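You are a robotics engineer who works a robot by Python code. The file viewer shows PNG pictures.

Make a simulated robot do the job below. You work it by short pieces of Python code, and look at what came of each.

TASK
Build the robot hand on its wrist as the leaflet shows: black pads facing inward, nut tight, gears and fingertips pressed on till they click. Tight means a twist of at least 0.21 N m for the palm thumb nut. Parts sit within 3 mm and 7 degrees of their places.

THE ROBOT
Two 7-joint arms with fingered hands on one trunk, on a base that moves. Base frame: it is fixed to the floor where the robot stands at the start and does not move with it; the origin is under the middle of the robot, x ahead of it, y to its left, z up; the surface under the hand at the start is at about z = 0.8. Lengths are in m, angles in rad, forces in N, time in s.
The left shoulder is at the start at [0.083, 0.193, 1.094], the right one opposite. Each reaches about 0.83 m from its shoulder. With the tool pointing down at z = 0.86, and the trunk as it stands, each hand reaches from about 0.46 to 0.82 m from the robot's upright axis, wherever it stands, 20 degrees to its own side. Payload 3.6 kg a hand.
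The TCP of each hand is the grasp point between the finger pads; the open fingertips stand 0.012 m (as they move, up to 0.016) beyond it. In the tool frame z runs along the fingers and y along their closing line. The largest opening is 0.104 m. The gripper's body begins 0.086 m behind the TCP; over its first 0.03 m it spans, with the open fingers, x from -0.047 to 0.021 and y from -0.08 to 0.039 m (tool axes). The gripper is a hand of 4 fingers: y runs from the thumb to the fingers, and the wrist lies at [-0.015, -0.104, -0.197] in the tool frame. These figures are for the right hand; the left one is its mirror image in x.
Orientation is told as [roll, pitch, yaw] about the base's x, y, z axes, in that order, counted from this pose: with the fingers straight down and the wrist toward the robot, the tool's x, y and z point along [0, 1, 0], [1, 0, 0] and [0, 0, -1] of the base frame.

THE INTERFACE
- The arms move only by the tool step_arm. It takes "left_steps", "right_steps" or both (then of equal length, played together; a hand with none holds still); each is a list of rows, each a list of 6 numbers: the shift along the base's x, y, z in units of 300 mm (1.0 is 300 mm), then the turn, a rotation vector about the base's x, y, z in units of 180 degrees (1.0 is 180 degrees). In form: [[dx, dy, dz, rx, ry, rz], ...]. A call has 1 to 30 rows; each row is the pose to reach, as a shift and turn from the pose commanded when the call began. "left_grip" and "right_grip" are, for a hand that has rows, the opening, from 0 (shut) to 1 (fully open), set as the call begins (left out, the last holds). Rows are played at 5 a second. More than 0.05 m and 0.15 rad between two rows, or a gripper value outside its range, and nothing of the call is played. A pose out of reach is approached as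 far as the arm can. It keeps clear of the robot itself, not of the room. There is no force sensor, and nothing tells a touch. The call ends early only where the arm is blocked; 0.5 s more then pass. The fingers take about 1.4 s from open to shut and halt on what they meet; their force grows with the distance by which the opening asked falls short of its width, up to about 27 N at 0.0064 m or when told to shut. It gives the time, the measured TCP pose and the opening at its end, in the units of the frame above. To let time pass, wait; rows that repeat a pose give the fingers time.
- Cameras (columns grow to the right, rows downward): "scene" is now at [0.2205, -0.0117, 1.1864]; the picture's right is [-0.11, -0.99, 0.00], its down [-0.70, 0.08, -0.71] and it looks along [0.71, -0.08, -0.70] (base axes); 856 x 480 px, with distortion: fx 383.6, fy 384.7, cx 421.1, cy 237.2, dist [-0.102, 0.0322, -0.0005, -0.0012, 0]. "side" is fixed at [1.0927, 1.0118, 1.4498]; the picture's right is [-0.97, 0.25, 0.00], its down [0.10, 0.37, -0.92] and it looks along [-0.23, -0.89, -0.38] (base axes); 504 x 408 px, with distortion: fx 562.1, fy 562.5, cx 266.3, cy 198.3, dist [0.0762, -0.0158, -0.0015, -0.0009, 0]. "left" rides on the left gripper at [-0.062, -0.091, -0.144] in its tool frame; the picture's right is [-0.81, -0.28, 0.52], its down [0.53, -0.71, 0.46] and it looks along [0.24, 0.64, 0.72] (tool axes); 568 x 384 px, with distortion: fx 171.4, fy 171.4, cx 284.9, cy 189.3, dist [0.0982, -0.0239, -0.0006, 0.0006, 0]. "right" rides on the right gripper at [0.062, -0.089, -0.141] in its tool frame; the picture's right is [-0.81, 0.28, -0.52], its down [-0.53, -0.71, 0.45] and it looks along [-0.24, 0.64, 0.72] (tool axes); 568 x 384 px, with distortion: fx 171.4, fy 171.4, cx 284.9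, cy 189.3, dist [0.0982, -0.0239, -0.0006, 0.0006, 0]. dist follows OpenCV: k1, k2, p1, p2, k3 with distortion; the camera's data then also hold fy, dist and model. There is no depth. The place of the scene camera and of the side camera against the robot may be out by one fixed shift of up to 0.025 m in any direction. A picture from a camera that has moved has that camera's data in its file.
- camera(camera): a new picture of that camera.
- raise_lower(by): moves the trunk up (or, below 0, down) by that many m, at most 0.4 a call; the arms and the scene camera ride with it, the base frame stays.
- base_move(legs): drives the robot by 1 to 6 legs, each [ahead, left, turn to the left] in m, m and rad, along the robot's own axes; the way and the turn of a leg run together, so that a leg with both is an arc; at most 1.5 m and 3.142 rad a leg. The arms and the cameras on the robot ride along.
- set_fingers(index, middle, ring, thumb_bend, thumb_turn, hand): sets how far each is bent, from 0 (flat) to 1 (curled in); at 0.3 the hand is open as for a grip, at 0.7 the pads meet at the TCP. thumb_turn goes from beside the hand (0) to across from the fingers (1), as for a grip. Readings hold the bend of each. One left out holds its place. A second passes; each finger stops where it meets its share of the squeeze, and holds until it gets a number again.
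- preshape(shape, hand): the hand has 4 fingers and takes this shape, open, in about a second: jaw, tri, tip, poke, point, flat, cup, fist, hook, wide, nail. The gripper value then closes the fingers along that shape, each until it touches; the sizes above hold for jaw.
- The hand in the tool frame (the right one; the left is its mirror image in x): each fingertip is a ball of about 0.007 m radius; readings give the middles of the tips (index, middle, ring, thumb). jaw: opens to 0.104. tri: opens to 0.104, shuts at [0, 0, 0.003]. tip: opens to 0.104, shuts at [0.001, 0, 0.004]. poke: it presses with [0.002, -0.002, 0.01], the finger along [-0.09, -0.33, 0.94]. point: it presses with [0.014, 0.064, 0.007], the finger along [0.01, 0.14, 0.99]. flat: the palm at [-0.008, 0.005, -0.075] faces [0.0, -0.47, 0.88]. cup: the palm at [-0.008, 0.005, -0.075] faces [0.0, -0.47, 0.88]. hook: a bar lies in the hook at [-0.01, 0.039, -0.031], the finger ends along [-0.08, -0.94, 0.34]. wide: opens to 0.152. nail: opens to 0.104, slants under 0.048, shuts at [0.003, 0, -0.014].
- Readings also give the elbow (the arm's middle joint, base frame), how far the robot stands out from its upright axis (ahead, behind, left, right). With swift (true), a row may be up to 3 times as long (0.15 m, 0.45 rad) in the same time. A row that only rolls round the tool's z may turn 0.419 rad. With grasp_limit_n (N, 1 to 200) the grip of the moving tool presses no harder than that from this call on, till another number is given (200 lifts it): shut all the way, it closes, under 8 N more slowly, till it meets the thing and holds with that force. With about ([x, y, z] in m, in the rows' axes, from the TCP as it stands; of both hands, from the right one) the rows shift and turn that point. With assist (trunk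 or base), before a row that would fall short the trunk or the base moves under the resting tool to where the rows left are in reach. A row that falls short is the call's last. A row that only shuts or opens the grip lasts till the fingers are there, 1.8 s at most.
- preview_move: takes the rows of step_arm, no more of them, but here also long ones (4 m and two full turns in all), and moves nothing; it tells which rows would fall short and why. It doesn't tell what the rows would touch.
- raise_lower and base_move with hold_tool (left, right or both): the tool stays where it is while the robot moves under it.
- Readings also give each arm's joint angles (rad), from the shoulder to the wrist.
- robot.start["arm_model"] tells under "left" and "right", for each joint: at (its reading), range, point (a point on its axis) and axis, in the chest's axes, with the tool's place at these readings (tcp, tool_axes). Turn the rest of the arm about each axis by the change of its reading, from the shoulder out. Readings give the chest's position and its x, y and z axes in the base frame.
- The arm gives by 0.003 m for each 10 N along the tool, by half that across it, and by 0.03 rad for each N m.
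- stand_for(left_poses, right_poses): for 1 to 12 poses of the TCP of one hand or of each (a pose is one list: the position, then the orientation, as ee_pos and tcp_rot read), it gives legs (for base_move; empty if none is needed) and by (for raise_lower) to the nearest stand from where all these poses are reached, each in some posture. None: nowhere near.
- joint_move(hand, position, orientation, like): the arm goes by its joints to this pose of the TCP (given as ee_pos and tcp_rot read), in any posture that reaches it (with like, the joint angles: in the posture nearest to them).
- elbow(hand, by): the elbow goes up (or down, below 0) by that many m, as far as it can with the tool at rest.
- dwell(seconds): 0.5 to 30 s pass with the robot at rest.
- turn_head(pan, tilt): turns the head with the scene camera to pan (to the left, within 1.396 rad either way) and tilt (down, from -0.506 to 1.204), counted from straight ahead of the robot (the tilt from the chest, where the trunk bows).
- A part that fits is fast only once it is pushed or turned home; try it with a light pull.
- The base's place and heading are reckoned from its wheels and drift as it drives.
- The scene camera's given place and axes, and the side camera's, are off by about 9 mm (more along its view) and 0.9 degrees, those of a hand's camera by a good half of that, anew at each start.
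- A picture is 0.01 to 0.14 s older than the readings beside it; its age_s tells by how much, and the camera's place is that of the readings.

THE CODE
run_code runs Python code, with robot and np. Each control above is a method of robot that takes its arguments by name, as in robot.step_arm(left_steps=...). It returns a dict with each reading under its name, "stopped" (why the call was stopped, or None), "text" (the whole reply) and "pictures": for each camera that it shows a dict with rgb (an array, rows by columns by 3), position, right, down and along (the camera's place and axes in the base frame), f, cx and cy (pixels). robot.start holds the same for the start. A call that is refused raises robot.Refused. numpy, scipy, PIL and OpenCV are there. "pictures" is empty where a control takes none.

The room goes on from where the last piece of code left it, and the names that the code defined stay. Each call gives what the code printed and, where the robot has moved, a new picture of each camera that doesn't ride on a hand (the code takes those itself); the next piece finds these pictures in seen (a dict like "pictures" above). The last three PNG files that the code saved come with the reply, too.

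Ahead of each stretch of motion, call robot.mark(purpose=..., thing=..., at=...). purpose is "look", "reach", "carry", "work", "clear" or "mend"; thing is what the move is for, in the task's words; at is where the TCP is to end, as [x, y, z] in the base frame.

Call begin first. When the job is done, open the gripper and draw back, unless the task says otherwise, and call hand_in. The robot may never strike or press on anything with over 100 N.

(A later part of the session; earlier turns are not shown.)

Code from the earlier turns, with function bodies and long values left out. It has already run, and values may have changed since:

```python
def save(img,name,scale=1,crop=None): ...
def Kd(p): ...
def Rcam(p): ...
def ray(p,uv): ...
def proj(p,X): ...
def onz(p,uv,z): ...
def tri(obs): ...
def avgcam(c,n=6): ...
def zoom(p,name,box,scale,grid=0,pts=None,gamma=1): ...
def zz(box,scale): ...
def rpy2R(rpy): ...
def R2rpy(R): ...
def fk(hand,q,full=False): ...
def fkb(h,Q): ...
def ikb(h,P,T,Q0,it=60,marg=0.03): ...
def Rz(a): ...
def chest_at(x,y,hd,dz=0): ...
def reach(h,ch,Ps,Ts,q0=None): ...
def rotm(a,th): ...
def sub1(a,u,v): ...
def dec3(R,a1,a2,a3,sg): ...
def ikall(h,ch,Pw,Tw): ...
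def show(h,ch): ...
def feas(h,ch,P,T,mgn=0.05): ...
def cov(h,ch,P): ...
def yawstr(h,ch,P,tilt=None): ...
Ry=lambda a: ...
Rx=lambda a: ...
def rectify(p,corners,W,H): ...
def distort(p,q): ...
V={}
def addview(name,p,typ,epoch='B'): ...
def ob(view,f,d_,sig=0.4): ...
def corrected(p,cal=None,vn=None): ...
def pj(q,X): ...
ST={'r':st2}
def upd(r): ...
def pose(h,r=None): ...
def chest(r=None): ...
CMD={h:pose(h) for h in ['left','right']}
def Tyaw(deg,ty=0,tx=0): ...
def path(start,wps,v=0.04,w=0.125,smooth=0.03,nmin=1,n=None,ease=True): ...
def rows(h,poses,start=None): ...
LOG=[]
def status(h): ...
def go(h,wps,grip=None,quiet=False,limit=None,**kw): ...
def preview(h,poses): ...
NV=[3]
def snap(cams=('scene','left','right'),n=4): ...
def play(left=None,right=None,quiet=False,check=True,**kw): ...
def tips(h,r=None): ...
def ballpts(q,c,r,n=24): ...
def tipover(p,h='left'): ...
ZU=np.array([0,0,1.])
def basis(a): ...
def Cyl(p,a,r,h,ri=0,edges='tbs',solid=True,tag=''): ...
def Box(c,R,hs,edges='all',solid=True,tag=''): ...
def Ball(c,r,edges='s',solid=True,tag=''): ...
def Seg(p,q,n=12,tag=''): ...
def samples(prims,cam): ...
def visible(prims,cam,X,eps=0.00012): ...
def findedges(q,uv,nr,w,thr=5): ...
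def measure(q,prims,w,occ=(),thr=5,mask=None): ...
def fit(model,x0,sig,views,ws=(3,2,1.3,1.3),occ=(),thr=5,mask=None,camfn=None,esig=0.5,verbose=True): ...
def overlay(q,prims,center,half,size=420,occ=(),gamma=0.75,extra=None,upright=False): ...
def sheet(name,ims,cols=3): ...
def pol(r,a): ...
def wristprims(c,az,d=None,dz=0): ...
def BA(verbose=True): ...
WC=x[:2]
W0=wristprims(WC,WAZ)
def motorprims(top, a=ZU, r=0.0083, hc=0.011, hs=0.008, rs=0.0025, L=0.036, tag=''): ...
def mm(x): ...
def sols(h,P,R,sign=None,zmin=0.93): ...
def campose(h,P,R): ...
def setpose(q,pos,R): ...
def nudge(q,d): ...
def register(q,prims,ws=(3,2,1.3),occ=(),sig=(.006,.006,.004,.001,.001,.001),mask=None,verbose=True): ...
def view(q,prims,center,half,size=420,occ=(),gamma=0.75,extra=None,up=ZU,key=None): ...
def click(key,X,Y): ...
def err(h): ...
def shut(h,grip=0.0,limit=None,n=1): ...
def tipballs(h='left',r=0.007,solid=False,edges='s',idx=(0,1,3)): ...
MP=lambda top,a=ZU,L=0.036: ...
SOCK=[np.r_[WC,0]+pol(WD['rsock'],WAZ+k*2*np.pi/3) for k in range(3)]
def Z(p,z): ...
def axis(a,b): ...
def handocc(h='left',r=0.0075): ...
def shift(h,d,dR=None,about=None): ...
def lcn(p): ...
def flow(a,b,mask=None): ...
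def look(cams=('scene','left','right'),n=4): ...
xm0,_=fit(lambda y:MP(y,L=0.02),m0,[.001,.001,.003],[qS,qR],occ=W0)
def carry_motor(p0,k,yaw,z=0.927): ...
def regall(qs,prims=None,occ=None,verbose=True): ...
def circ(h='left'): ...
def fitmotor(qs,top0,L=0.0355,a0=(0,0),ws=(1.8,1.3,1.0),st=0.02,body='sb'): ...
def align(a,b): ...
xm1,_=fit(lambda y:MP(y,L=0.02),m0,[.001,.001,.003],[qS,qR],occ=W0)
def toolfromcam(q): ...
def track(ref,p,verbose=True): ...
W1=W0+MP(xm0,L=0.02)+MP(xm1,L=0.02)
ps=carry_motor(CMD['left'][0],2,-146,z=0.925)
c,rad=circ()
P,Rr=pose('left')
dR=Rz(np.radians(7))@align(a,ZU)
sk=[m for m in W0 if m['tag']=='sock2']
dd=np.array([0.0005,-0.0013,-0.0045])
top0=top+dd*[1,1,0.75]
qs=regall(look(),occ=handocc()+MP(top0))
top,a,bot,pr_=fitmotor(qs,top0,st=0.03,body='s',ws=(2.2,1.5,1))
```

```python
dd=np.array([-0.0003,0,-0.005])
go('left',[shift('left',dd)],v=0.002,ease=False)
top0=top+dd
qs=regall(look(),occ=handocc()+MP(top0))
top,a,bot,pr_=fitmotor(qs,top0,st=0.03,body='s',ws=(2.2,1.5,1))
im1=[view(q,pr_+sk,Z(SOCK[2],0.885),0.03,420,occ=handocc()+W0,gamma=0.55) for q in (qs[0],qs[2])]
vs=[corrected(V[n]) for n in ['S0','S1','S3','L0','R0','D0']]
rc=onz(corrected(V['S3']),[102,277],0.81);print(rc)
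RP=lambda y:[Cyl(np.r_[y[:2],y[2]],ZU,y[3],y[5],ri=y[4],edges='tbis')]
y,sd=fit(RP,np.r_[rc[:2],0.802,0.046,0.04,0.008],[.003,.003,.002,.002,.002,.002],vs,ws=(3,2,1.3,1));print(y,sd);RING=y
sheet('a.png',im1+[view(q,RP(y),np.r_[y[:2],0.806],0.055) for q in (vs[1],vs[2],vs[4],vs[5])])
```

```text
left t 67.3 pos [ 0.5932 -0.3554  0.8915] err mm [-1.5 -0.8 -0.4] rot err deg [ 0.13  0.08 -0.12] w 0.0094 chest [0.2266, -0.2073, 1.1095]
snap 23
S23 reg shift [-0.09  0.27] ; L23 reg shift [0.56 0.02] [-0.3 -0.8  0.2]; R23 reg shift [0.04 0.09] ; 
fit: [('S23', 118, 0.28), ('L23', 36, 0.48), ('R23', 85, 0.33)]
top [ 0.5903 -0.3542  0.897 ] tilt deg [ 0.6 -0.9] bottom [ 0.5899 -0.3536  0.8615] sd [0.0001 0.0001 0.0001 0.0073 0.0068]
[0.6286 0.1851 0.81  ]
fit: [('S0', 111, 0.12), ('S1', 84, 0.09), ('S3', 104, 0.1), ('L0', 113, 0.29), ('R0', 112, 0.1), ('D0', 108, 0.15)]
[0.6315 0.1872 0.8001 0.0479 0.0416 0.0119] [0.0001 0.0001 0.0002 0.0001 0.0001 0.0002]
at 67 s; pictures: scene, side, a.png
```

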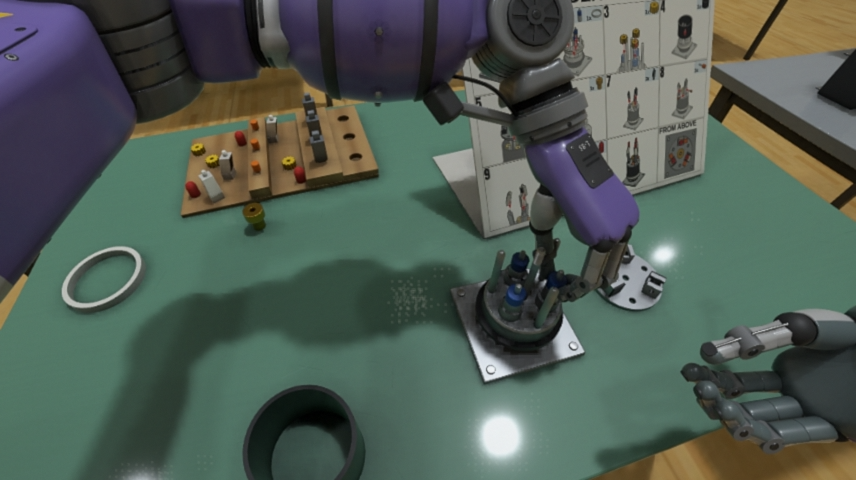

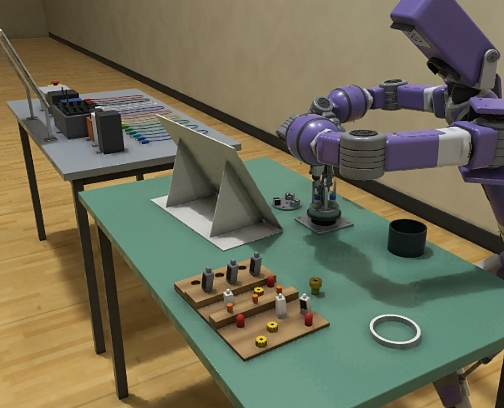

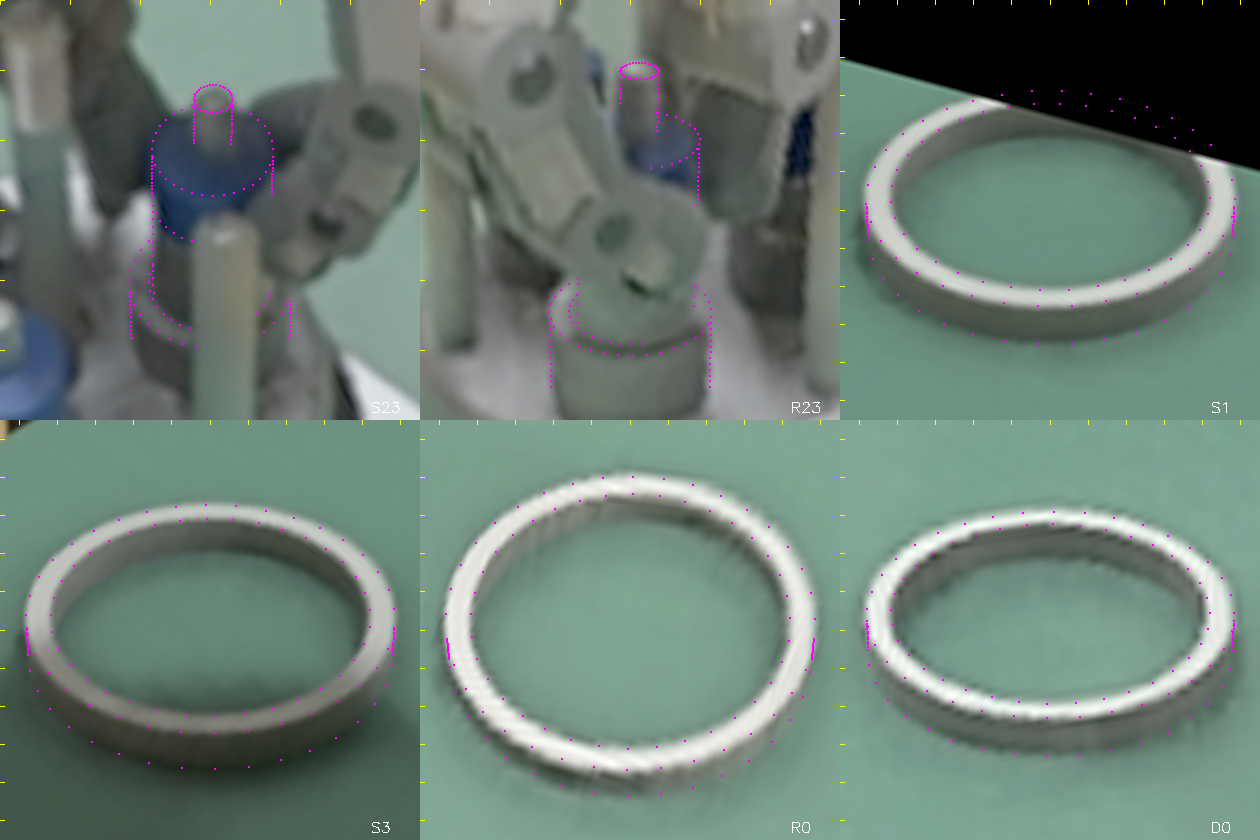

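```python
robot.mark(purpose='carry',thing='third motor',at=list(CMD['left'][0]-[0,0,0.002]))
go('left',[shift('left',[0,0,-0.002])],quiet=True)
robot.mark(purpose='clear',thing='third motor',at=list(CMD['left'][0]+[0,0,0.06]))
shut('left',0.26)
p0,T0=CMD['left']
T=Tyaw(-133);tg=Z(RING,0.85)
w2=[([0.61,-0.25,0.965],Tyaw(-135)),([0.63,0.12,0.90],T),(tg,T)]
print(preview('left',path(CMD['left'],[(p0+[0,0,0.06],T0)]+w2+[(Z(tg,0.812),T)]))['text'][:200])
go('left',[(p0+[0,0,0.06],T0)],v=0.018,quiet=True)
robot.mark(purpose='reach',thing='white ring',at=list(Z(tg,0.813)))
go('left',w2,grip=1.0,smooth=0.06)
r=upd(robot.set_fingers(ring=0.25,hand='left'));print(r['left_fingertips'],r['left_joint angles'])
qS,qL,qR=look()
qS,qR=regall([qS,qR])
m0=Z(SOCK[2],0.8896)
xm2,_=fit(lambda y:MP(y,L=0.02),m0,[.001,.001,.003],[qS,qR],occ=W0);print('seated',xm2,xm2-m0)
W1=W0+MP(xm0,L=0.02)+MP(xm1,L=0.02)+MP(xm2,L=0.02)
RG=lambda c,a=ZU:[Cyl(np.asarray(c),a,0.0479,0.0115,ri=0.0416,edges='tbis')]
y,_=fit(lambda y:RG(y),Z(RING,0.8005),[.002,.002,.001],[qL],occ=handocc());P,Rr=toolfromcam(qL);print('ring',y,'in tool',Rr.T@(y-P))
sheet('a.png',[view(q,MP(xm2,L=0.02),m0,0.05,420,occ=W0) for q in (qS,qR)]+[view(qL,RG(y)+tipballs(idx=(0,1,2,3)),y+[0,0,0.02],0.08)])
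```

```text
left t 69.2 pos [ 0.5939 -0.3546  0.8912] err mm [-0.8  0.   1.3] rot err deg [ 0.13  0.08 -0.12] w 0.0275 chest [0.2266, -0.2074, 1.1095]
[[-0.0094, 0.0203, 0.0043], [0.009, 0.0204, 0.0041], [0.0253, -0.0067, -0.0573], [-0.0001, -0.0217, 0.0032]] [0.59, 0.6, 0.96, 0.6, 1.0]
every row is in reach
left fingertips at the last pose, as now bent (base frame): [[0.61, 0.178, 0.808], [0.623, 0.166, 0.808], [0.654, 0.175, 0.868], [0.646, 0.203, 0.809]]
left t 74.3 pos [0.6314 0.1866 0.8487] err mm [-0.1 -0.6 -1.3] rot err deg [-0.13  0.28 -0.1 ] w 0.0968 chest [0.2265, -0.2076, 1.1093]
[[-0.0089, 0.0572, 0.0034], [0.0078, 0.0591, 0.0044], [0.0272, -0.0057, -0.0449], [-0.0001, -0.0589, 0.0012]] [2.143, 1.716, -1.74, 1.426, 2.117, -1.796, -2.189]
snap 24
S24 reg shift [-0.11  0.21] ; R24 reg shift [0.01 0.01] ; 
fit: [('S24', 148, 0.39), ('R24', 155, 0.34)]
seated [ 0.5891 -0.3535  0.8899] [-0.0001 -0.0002  0.0003]
fit: [('L24', 13, 0.4)]
ring [0.63   0.1865 0.8007] in tool [-0.0013  0.0007  0.0482]
at 76 s; pictures: scene, side, a.png
```

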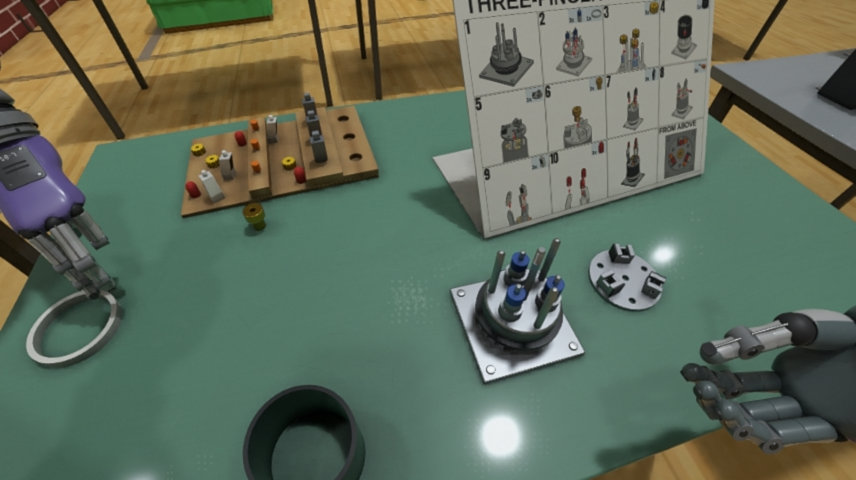

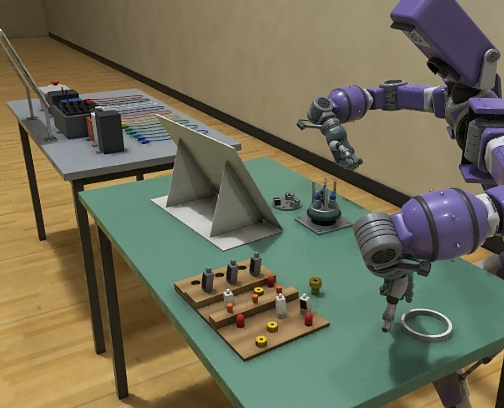

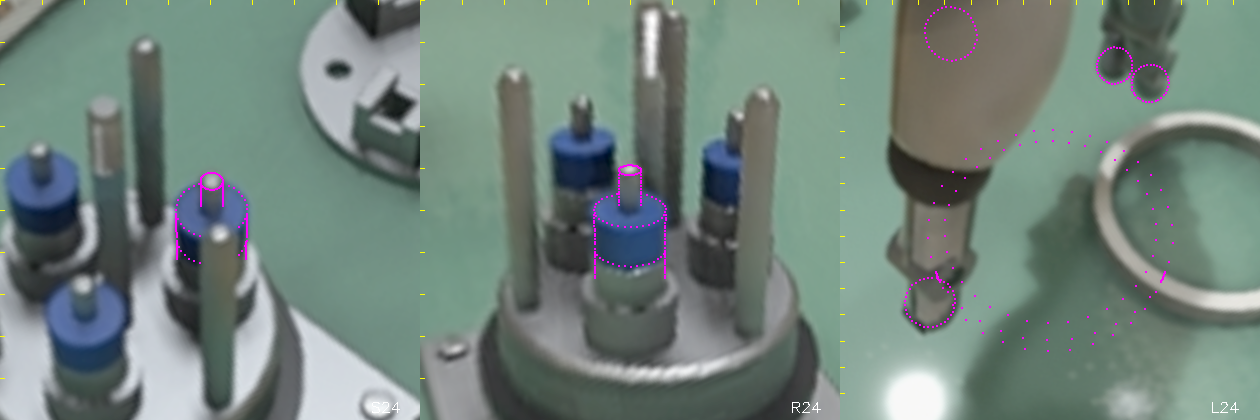

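```python
qD=corrected(addview('D24',avgcam('side',4),'side'))
X,e=tri([(qS,[73,329]),(qD,[427,324])]);print(X,e)
y,_=fit(lambda y:RG(y[:3],axis(y[3],y[4])),np.r_[X[:2],0.8005,0,0],[.005,.005,.003,.05,.05],[qS,qD,qL],occ=handocc(),ws=(5,3,2,1.3));print(y)
for c,r_ in LOG[-3:]: print(c['left'][0],r_['t'],r_['left_ee_pos'],r_['left_joint angles'],r_['left_elbow'],r_['left_bend'],r_['chest position'])
print(ST['r']['text'][:900])
print(np.array([p for p,R in path(LOG[-2][0]['left'],w2,smooth=0.06)]))
zoom(qS,'a.png',(0,120,200,380),4,20)
zoom(qD,'b.png',(330,180,504,370),5,20)
```

```text
[0.5587 0.1833 0.8063] [array([ 0.7, -0.5]), array([0.4, 0. ])]
fit: [('S24', 104, 0.12), ('D24', 111, 0.14), ('L24', 82, 0.92)]
[ 0.5627  0.1829  0.8002 -0.0025 -0.0001]
[ 0.5947 -0.3546  0.8899] 69.2 [0.5939, -0.3546, 0.8912] [2.168, 0.581, -1.662, 1.62, 2.239, -1.155, -1.14] [0.6314, -0.0147, 1.1022] [0.59, 0.6, 0.96, 0.6, 1.0] [0.2266, -0.2074, 1.1095]
[ 0.5947 -0.3546  0.9499] 70.6 [0.5944, -0.355, 0.9486] [2.262, 0.578, -1.625, 1.609, 2.306, -1.23, -1.089] [0.6261, -0.0128, 1.1325] [0.6, 0.6, 0.95, 0.6, 1.0] [0.2261, -0.2064, 1.1119]
[0.6315 0.1872 0.85  ] 74.3 [0.6314, 0.1866, 0.8487] [2.143, 1.714, -1.742, 1.422, 2.119, -1.798, -2.192] [0.4282, 0.2568, 1.0907] [0.31, 0.3, 0.95, 0.35, 0.97] [0.2265, -0.2076, 1.1093]
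t: 76.0
left_ee_pos: [0.6314, 0.1864, 0.8488]
left_tcp_rot: [-0.004, -0.003, -2.323]
left_grip_width: 0.1017
left_shape: fingers
left_bend: [0.31, 0.3, 0.89, 0.35, 0.97]
left_fingertips: [[-0.0089, 0.0572, 0.0034], [0.0078, 0.0591, 0.0044], [0.0272, -0.0057, -0.0449], [-0.0001, -0.0589, 0.0012]]
left_joint angles: [2.143, 1.716, -1.74, 1.426, 2.117, -1.796, -2.189]
left_elbow: [0.4282, 0.2568, 1.0907]
right_ee_pos: [0.4818, -0.4312, 0.9439]
right_tcp_rot: [-1.585, 1.193, -3.138]
right_grip_width: 0.0099
right_shape: jaw
right_bend: [0.66, 0.66, 0.66, 0.66, 1.0]
right_fingertips: [[0.0064, 0.0119, 0.0048], [-0.0109, 0.0117, 0.0041], [-0.026, 0.0137, -0.0005], [-0.0004, -0.0134, 0.0027]]
right_joint angles: [1.929, 1.038, -1.461, 1.785, -0.709, 1.504, -1.129]
right_elbow: [0.23, -0.6939, 1.0632]
trunk travel left (down, up): [-0.331, 0.205]
robot x, y, heading: [0.1675, -0.1783, -0.412]
st
[[ 0.5974 -0.3361  0.9526]
 [ 0.6028 -0.2991  0.9579]
 [ 0.6073 -0.2647  0.9608]
 [ 0.6108 -0.2275  0.9595]
 [ 0.6134 -0.1878  0.9541]
 [ 0.6154 -0.1507  0.9475]
 [ 0.6174 -0.1135  0.941 ]
 [ 0.6194 -0.0763  0.9345]
 [ 0.6214 -0.0392  0.928 ]
 [ 0.6234 -0.002   0.9214]
 [ 0.6254  0.0352  0.9149]
 [ 0.6275  0.0745  0.9078]
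 [ 0.6294  0.1132  0.8968]
 [ 0.6305  0.1433  0.8822]
 [ 0.6311  0.1721  0.8613]
 [ 0.6315  0.1872  0.85  ]]
at 76 s; pictures: a.png, b.png
```

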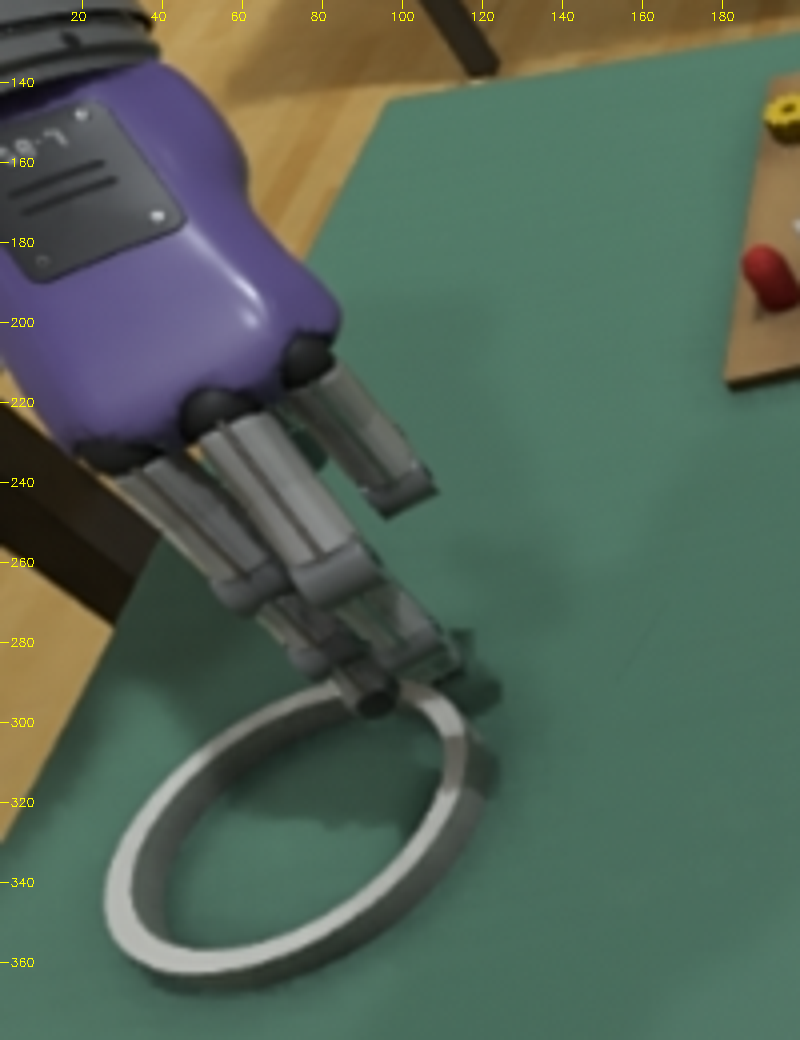

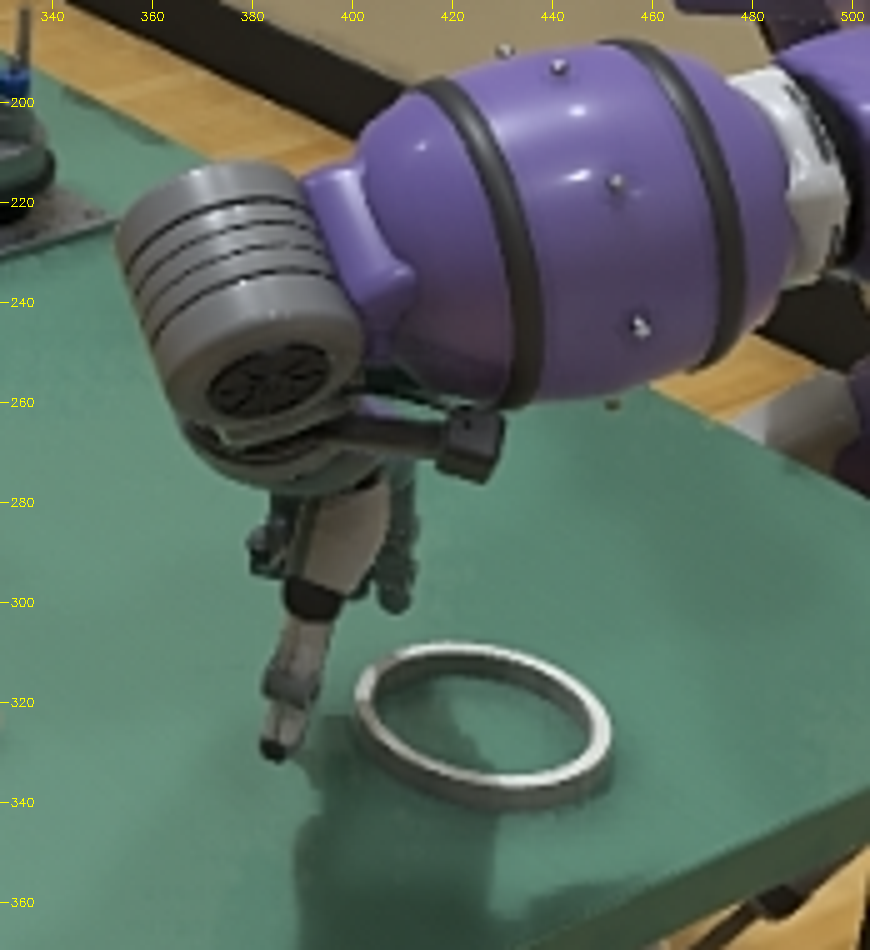

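```python
RING=np.r_[y[:2],0.8005]
T=Tyaw(-133);tg=Z(RING-T@[0.0015,0,0],0.835)
robot.mark(purpose='reach',thing='white ring',at=list(Z(tg,0.813)))
r=upd(robot.preshape(shape='jaw',hand='left'));print(r['t'],r['left_fingertips'],r['left_bend'])
go('left',[(Z(tg,0.845),T),(tg,T)],v=0.025)
print(ST['r']['left_fingertips'],ST['r']['left_bend'])
qS,qL=look(('scene','left'))
y,_=fit(lambda y:RG(y),RING,[.002,.002,.001],[qS],occ=handocc());print('ring by head',y)
y,_=fit(lambda y:RG(y),RING,[.002,.002,.001],[qL],occ=handocc());P,Rr=toolfromcam(qL);print('ring',y,'in tool',Rr.T@(y-P))
sheet('a.png',[view(q,RG(y)+tipballs(idx=(0,1,2,3)),y+[0,0,0.02],0.08,500) for q in (qS,qL)],2)
```

```text
76.9 [[-0.0072, 0.0592, 0.0026], [0.0096, 0.0591, 0.0038], [0.028, 0.0549, 0.0011], [-0.0001, -0.0589, 0.0012]] [0.3, 0.3, 0.34, 0.35, 0.97]
left t 79.4 pos [0.5599 0.1838 0.8351] err mm [-1.7 -0.1  0.1] rot err deg [-0.09  0.16 -0.1 ] w 0.0978 chest [0.2254, -0.2081, 1.1096]
[[-0.0072, 0.0592, 0.0026], [0.0096, 0.0591, 0.0038], [0.0275, 0.0597, -0.0005], [-0.0002, -0.0595, 0.0012]] [0.3, 0.3, 0.3, 0.35, 0.97]
snap 25
fit: [('S25', 72, 0.15)]
ring by head [0.5629 0.1833 0.7996]
fit: [('L25', 67, 0.11)]
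ring [0.5616 0.1856 0.8003] in tool [-0.0006 -0.0018  0.0351]
at 86 s; pictures: scene, side, a.png
```

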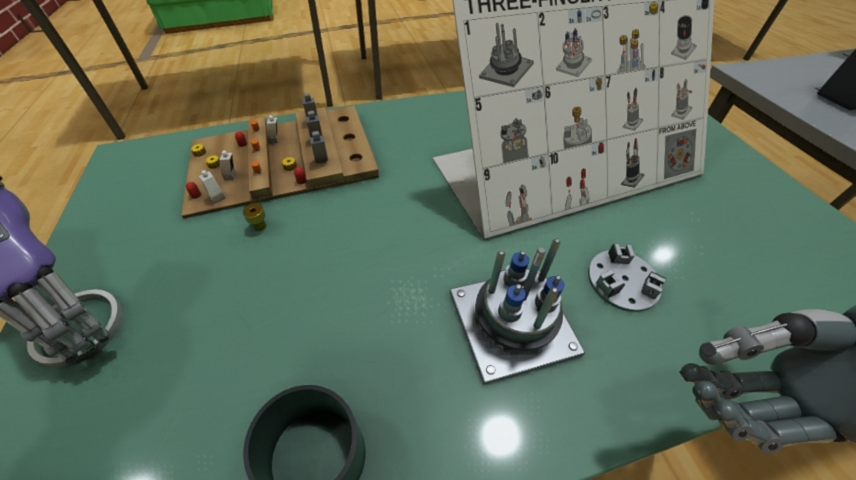

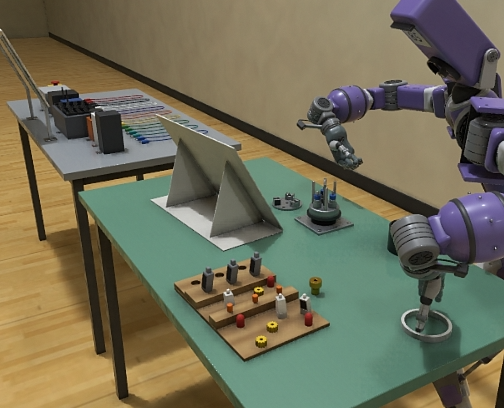

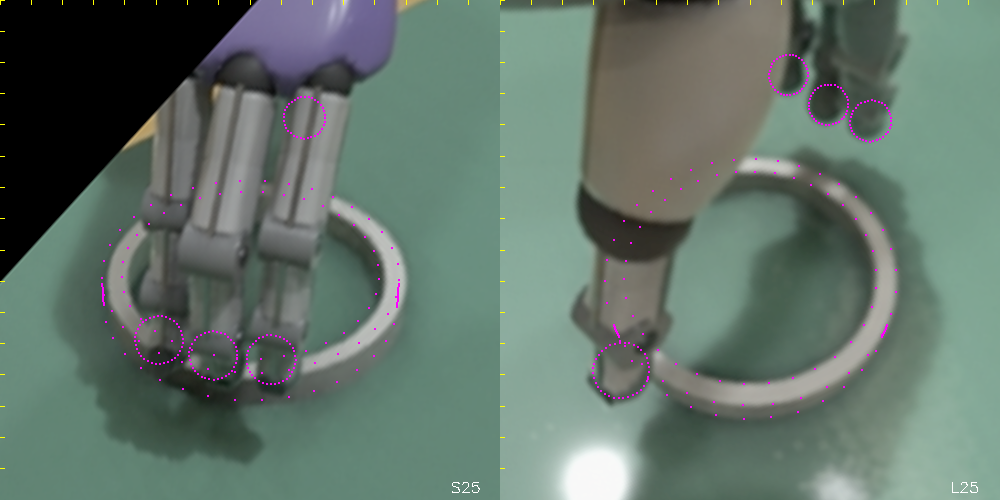

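```python
tg=Z(CMD['left'][0]+T@[-0.0015,-0.0015,0],0.8125)
go('left',[(Z(tg,0.826),T),(tg,T)],v=0.008,limit=8)
r=upd(robot.set_fingers(index=0.6,middle=0.6,thumb_bend=0.6,hand='left'));print(r['t'],r['left_fingertips'],r['left_bend']);status('left')
print(circ())
qS,qL=look(('scene','left'),2)
sheet('a.png',[view(q,RG(RING)+tipballs(idx=(0,1,2,3)),RING+[0,0,0.02],0.08,500) for q in (qS,qL)],2)
```

```text
left t 90.0 pos [0.5618 0.1864 0.8123] err mm [ 0.2  0.4 -0.2] rot err deg [-0.09  0.16 -0.1 ] w 0.0978 chest [0.2254, -0.2081, 1.1096]
91.7 [[-0.0103, 0.0549, 0.0035], [0.0131, 0.0523, 0.0055], [0.0275, 0.0597, -0.0005], [-0.0018, -0.0514, 0.003]] [0.32, 0.35, 0.3, 0.39, 0.97]
left t 91.7 pos [0.5616 0.1855 0.8119] err mm [ 0.  -0.5 -0.6] rot err deg [-0.13  0.2  -0.1 ] w 0.0911 chest [0.2253, -0.2082, 1.1096]
(array([-0.0043,  0.0019,  0.    ]), 0.053347045654396734)
snap 26
at 92 s; pictures: scene, side, a.png
```

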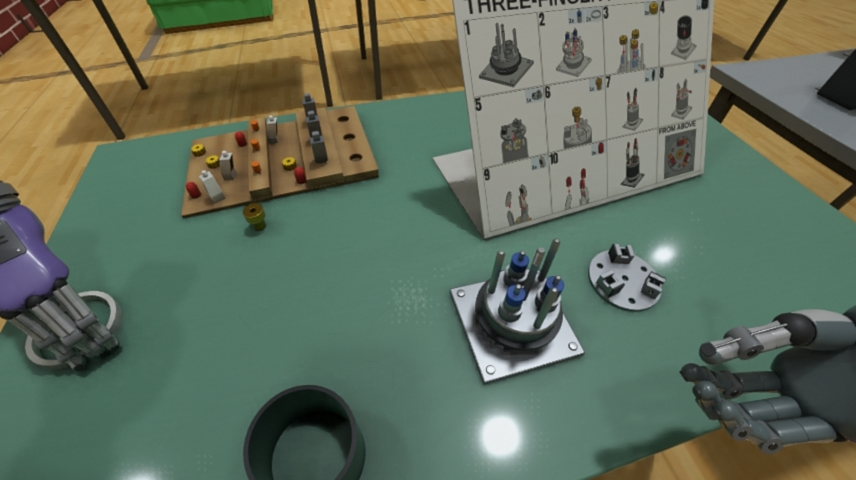

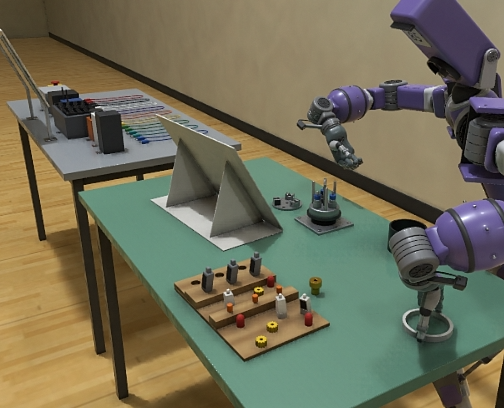

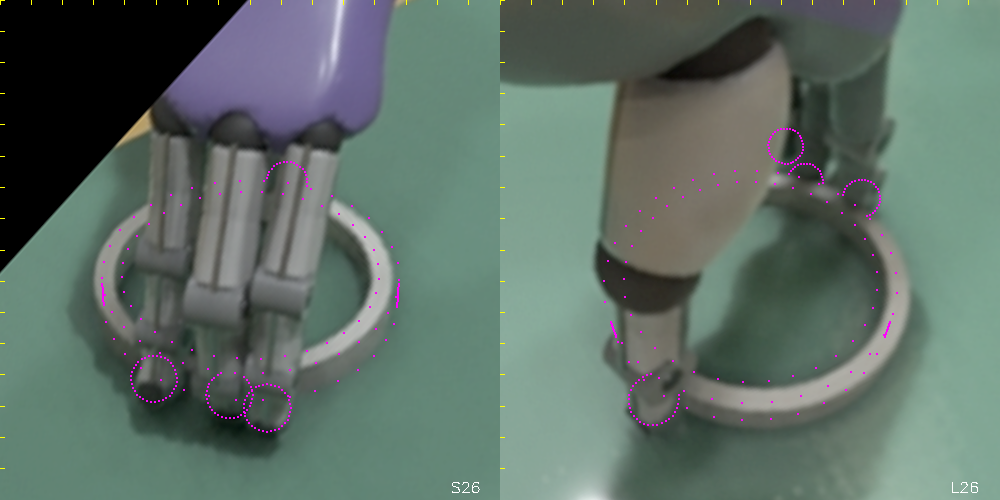

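```python
robot.mark(purpose='carry',thing='white ring',at=list(np.r_[WC,0.86]))
go('left',[shift('left',[0,0,0.03])],v=0.008)
print(ST['r']['left_fingertips'])
qS,qL=look(('scene','left'),2)
P,Rr=toolfromcam(qL);c0=P+Rr@[-0.004,0.0015,0.012]
y,_=fit(lambda y:RG(y[:3],axis(y[3],y[4])),np.r_[c0,0,0],[.003,.003,.002,.08,.08],[qS,qL],occ=handocc(),ws=(4,3,2,1.3));print('ring in tool',Rr.T@(y[:3]-P),np.degrees(y[3:]))
sheet('a.png',[view(q,RG(y[:3],axis(*y[3:])),y[:3]+[0,0,0.01],0.075,500) for q in (qS,qL)],2)
```

```text
left t 93.0 pos [0.5608 0.187  0.842 ] err mm [-0.8  1.  -0.5] rot err deg [-0.    0.08 -0.1 ] w 0.0911 chest [0.2268, -0.2079, 1.1092]
[[-0.008, 0.0553, 0.0042], [0.0127, 0.0534, 0.0047], [0.0275, 0.0597, -0.0005], [-0.0013, -0.0509, 0.0032]]
snap 27
fit: [('S27', 37, 0.31), ('L27', 45, 0.68)]
ring in tool [-0.0054  0.0022  0.0095] [ 2.0126 -3.4023]
at 93 s; pictures: scene, side, a.png
```

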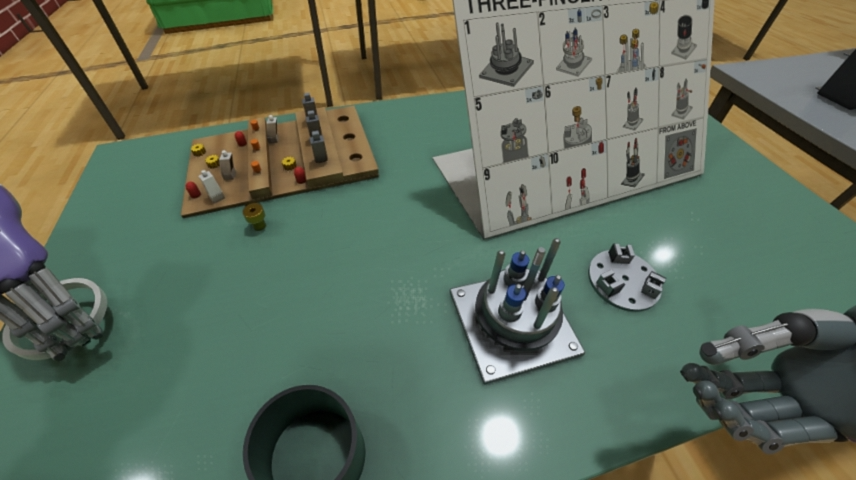

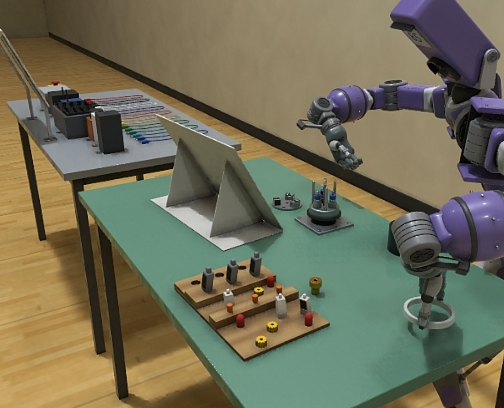

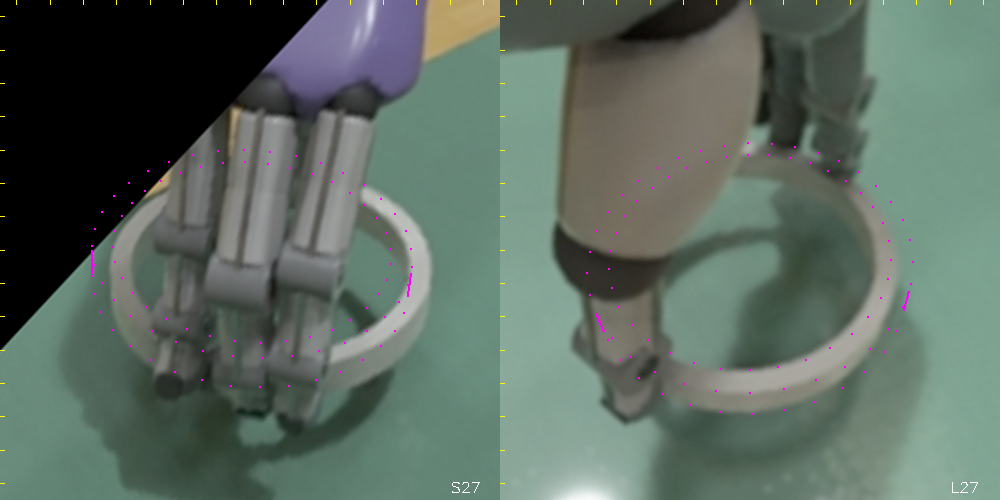

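```python
def score(model,x,views,occ,w=1.5,mask=None):
    s=0
    for q in views:
        pr=model(x);m=measure(q,pr,w,occ,mask=mask)
        if len(m[0]):
            e=((pj(q,samples(pr,q['position'])[0][m[0]])-m[1])*m[2]).sum(1);s+=(m[3]*np.exp(-(e/0.6)**2)).sum()
    return s
def mfit(model,x0,sig,views,n=10,spread=0.8,occ=(),seed=0,mask=None,**kw):
    rng=np.random.default_rng(seed);out=[]
    for i in range(n):
        xi=np.array(x0,float)+(i>0)*spread*np.array(sig)*rng.normal(size=len(x0))
        x,sd=fit(model,xi,sig,views,occ=occ,verbose=False,mask=mask,**kw);out.append((score(model,x,views,occ,mask=mask),x,sd))
    out.sort(key=lambda o:-o[0]);print('scores',[round(o[0]) for o in out])
    return out[0][1],out[0][2]
def sidecam():
    n='D%d'%(NV[0]-1);p=addview(n,avgcam('side',4),'side');q=corrected(V['D0']);return setpose(p,q['position'],q['R'])
qD=sidecam()
RGm=lambda y:RG(y[:3],axis(y[3],y[4]))
y,_=mfit(RGm,np.r_[P+Rr@[-0.001,0.0015,0.010],0,0],[.003,.003,.002,.1,.1],[qS,qL,qD],occ=handocc(),ws=(4,3,2,1.3));print('ring in tool',Rr.T@(y[:3]-P),np.degrees(y[3:]),Rr.T@axis(*y[3:]))
sheet('a.png',[view(q,RGm(y),y[:3]+[0,0,0.01],0.07) for q in (qS,qL,qD)])
```

```text
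scores [147, 147, 147, 147, 142, 123, 105, 103, 93, 61]
ring in tool [0.0018 0.0039 0.0124] [-0.6948 -0.594 ] [-0.0007  0.0168 -0.9999]
at 93 s; pictures: a.png
```

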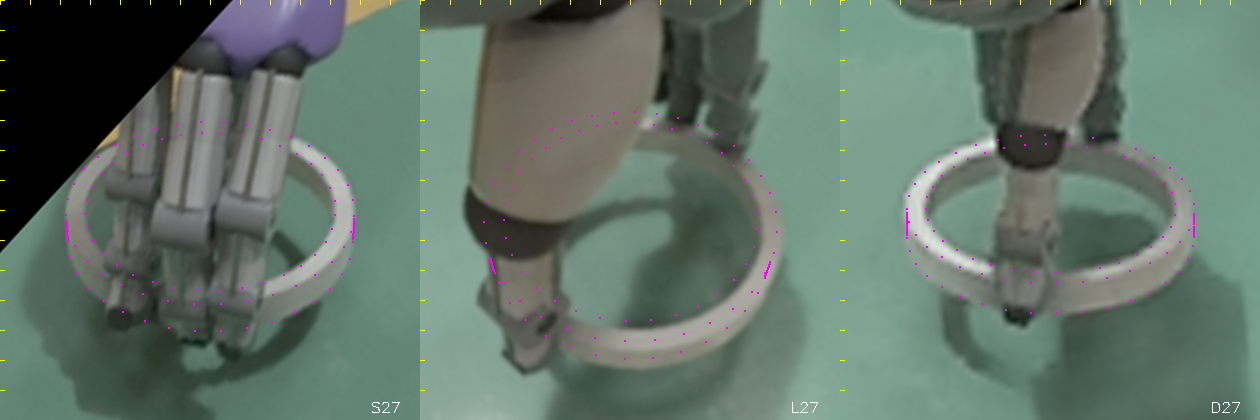

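```python
roff=np.array([0.0015,0.003,0.0124]);tg=np.r_[WC,0.926]-T@roff
p0=CMD['left'][0]
go('left',[(p0+[0.01,-0.06,0.07],T),([0.595,-0.2,0.975],T),(Z(tg,0.975),T),(tg,T)],smooth=0.05,v=0.035)
print(ST['r']['left_fingertips'])
P,Rr=pose('left');c0=P+Rr@roff
qs=regall(look(),occ=handocc()+RG(c0))
y,sd=mfit(RGm,np.r_[c0,0,0],[.002,.002,.002,.04,.04],qs,n=5,occ=handocc()+W1,ws=(3,2,1.3));print(y[:3],y[:2]-WC,np.degrees(y[3:]))
sheet('a.png',[view(q,RGm(y),y[:3]+[0,0,-0.01],0.07,occ=W1) for q in qs])
```

```text
left t 97.0 pos [ 0.5945 -0.3273  0.9386] err mm [-1.1 -0.6  0.2] rot err deg [-0.01  0.24 -0.1 ] w 0.0907 chest [0.2253, -0.2071, 1.1118]
[[-0.008, 0.0553, 0.0042], [0.0127, 0.0534, 0.0047], [0.0275, 0.0597, -0.0005], [-0.0013, -0.0509, 0.0032]]
snap 28
S28 reg shift [-0.97  1.28] ; L28 reg shift [ 0.16 -1.45] [ 1.7  0.4 -0.5]; R28 reg shift [ 0.02 -0.03] ; 
scores [142, 142, 142, 141, 141]
[ 0.594  -0.3297  0.9252] [-0.0006  0.0002] [-1.1758  0.1962]
at 97 s; pictures: scene, side, a.png
```

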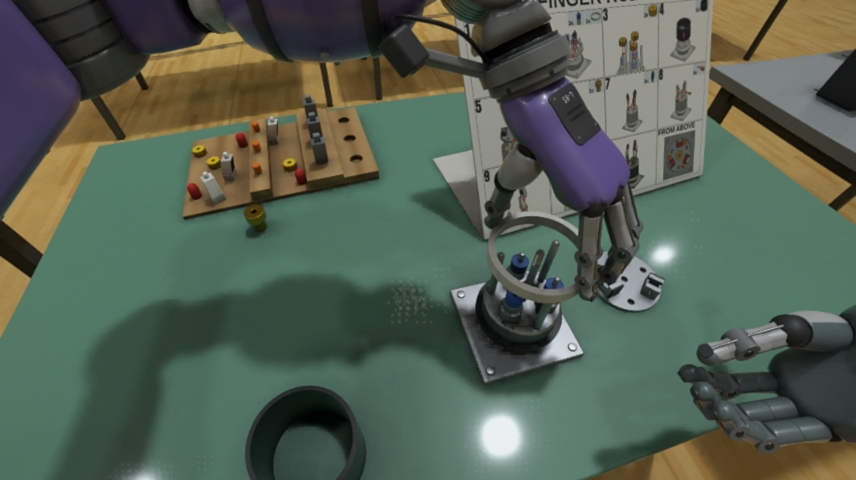

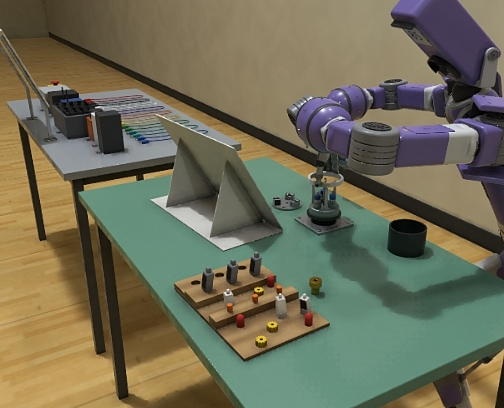

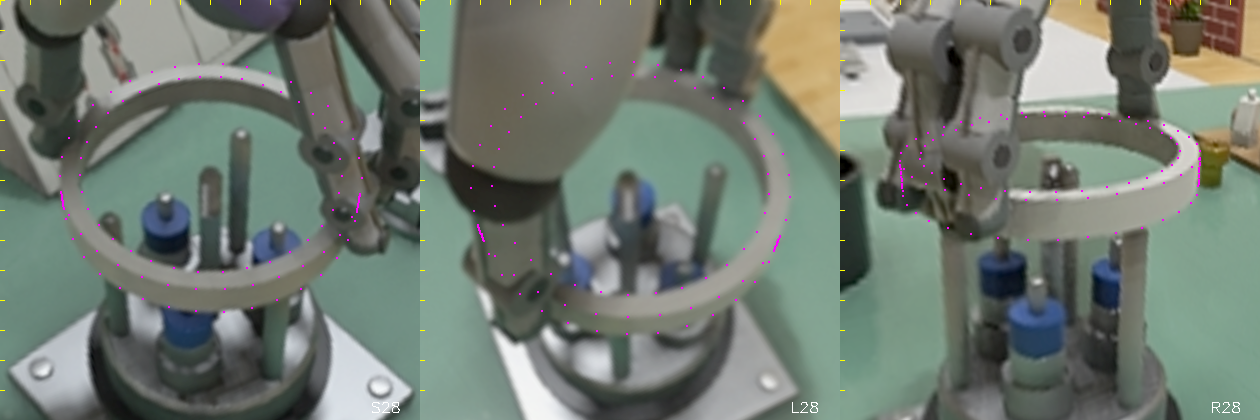

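```python
dd=np.r_[WC,0.859]-y[:3];dR=align(axis(*y[3:]),ZU)
go('left',[shift('left',[dd[0],dd[1],-0.008],dR,y[:3]),shift('left',dd,dR,y[:3])],v=0.014)
print(ST['r']['left_fingertips'])
c0=y[:3]+dd
def regall(qs,prims=None,occ=None,verbose=True):
    occ=handocc() if occ is None else occ;out=[];prims=prims or W1
    for q in qs:
        if q['typ']=='left': q2=register(q,prims,ws=(3.5,2.5,1.5,1.2),occ=occ,sig=(.003,.003,.003,.002,.002,.002),verbose=False)
        else: q2=register(q,prims,ws=(3,2,1.3),occ=occ,sig=(.002,.002,.001,.001,.001,.001),verbose=False)
        c=np.r_[WC,0.9]
        if verbose: print(q['name'],'reg shift',(pj(q2,c)-pj(q,c)).round(2),((q2['position']-q['position'])*1000).round(1) if q['typ']=='left' else '',end='; ')
        out.append(q2)
    if verbose: print()
    return out
qs=regall(look(),occ=handocc()+RG(c0))
y,sd=mfit(RGm,np.r_[c0,0,0],[.001,.001,.001,.02,.02],qs,n=5,occ=handocc()+W1,ws=(2,1.3));print(y[:3],y[:2]-WC,np.degrees(y[3:]))
sheet('a.png',[view(q,RGm(y),y[:3]+[0,0,0.03],0.075,620,occ=W1) for q in (qs[0],qs[2])],2)
```

```text
left t 98.6 pos [ 0.5948 -0.3287  0.8726] err mm [-1.8 -1.8  0.4] rot err deg [-0.15 -0.04  0.07] w 0.0908 chest [0.2277, -0.2081, 1.1072]
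[[-0.008, 0.0553, 0.0042], [0.0127, 0.0534, 0.0047], [0.0275, 0.0597, -0.0005], [-0.0013, -0.0509, 0.0032]]
snap 29
S29 reg shift [-0.04 -0.18] ; L29 reg shift [ 1.64 -0.8 ] [ 1.1 -1.2  0.1]; R29 reg shift [ 0.04 -0.05] ; 
scores [136, 136, 136, 136, 136]
[ 0.5937 -0.3304  0.86  ] [-0.001  -0.0005] [ 0.7465 -0.8251]
at 99 s; pictures: scene, side, a.png
```

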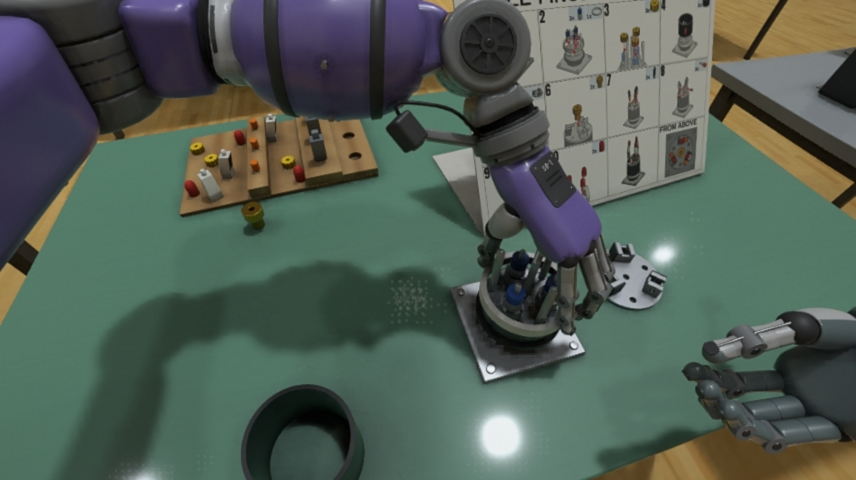

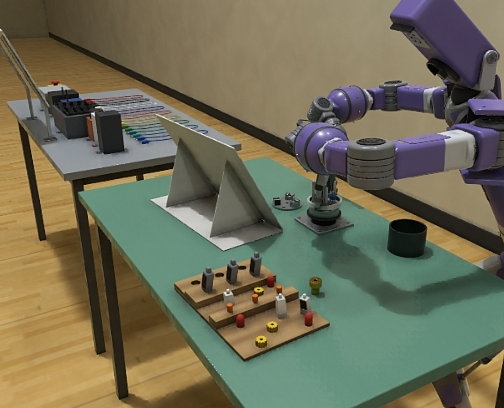

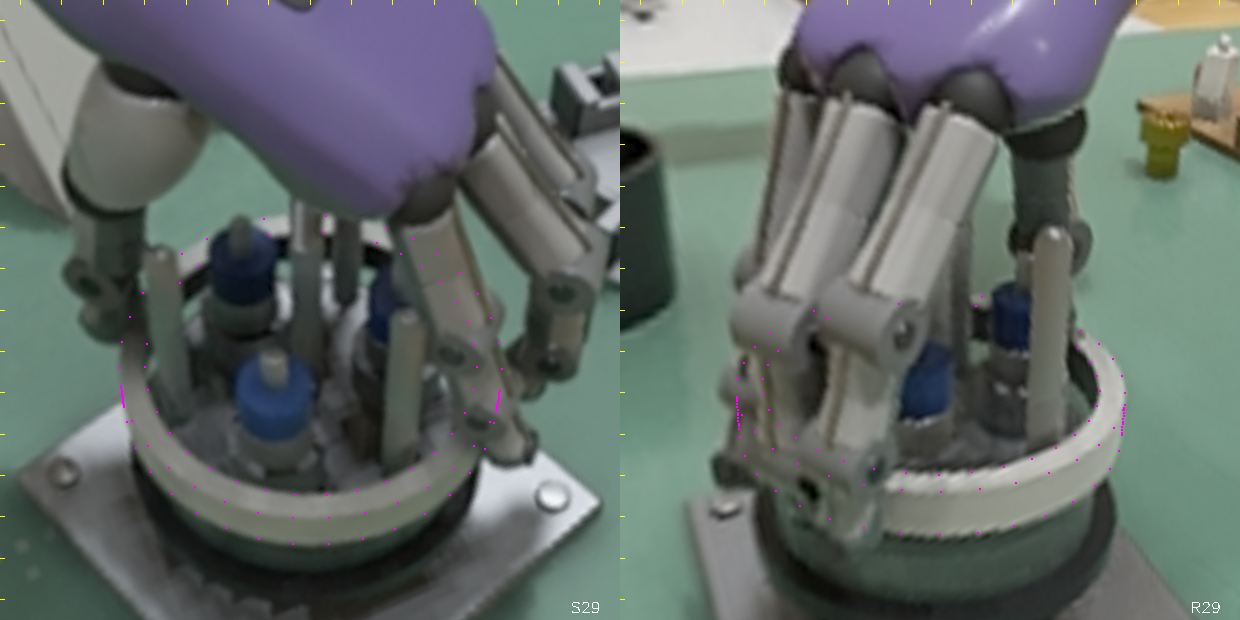

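```python
dd=np.r_[WC,0.849]-y[:3]
ps=[shift('left',[dd[0],dd[1],-0.001])];ps+=path(ps[-1],[shift('left',dd)],v=0.0025,ease=False)
play(left=ps);print(ST['r']['left_fingertips'])
c0=y[:3]+dd
qs=regall(look(),occ=handocc()+RG(c0))
y,sd=mfit(RGm,np.r_[c0,0,0],[.001,.001,.002,.03,.03],qs,n=5,occ=handocc()+W1,ws=(2,1.3));print(y[:3],y[:2]-WC,np.degrees(y[3:]))
sheet('a.png',[view(q,RGm(y),y[:3]+[0,0,0.01],0.06,occ=W1) for q in qs])
```

```text
left t 100.0 pos [ 0.5973 -0.3283  0.8625] err mm [-0.2 -1.8  1.3] rot err deg [-0.05  0.49  0.29] w 0.091 chest [0.228, -0.2083, 1.1072]
[[-0.0081, 0.0553, 0.0041], [0.0127, 0.0534, 0.0047], [0.0275, 0.0597, -0.0005], [-0.0014, -0.0505, 0.0025]]
snap 30
S30 reg shift [-0.07 -0.12] ; L30 reg shift [ 2.05 -1.38] [ 1.6 -0.4  1. ]; R30 reg shift [-0.01  0.11] ; 
scores [130, 130, 127, 70, 62]
[ 0.5952 -0.3301  0.8499] [ 0.0005 -0.0002] [ 2.8818 -2.3481]
at 100 s; pictures: scene, side, a.png
```

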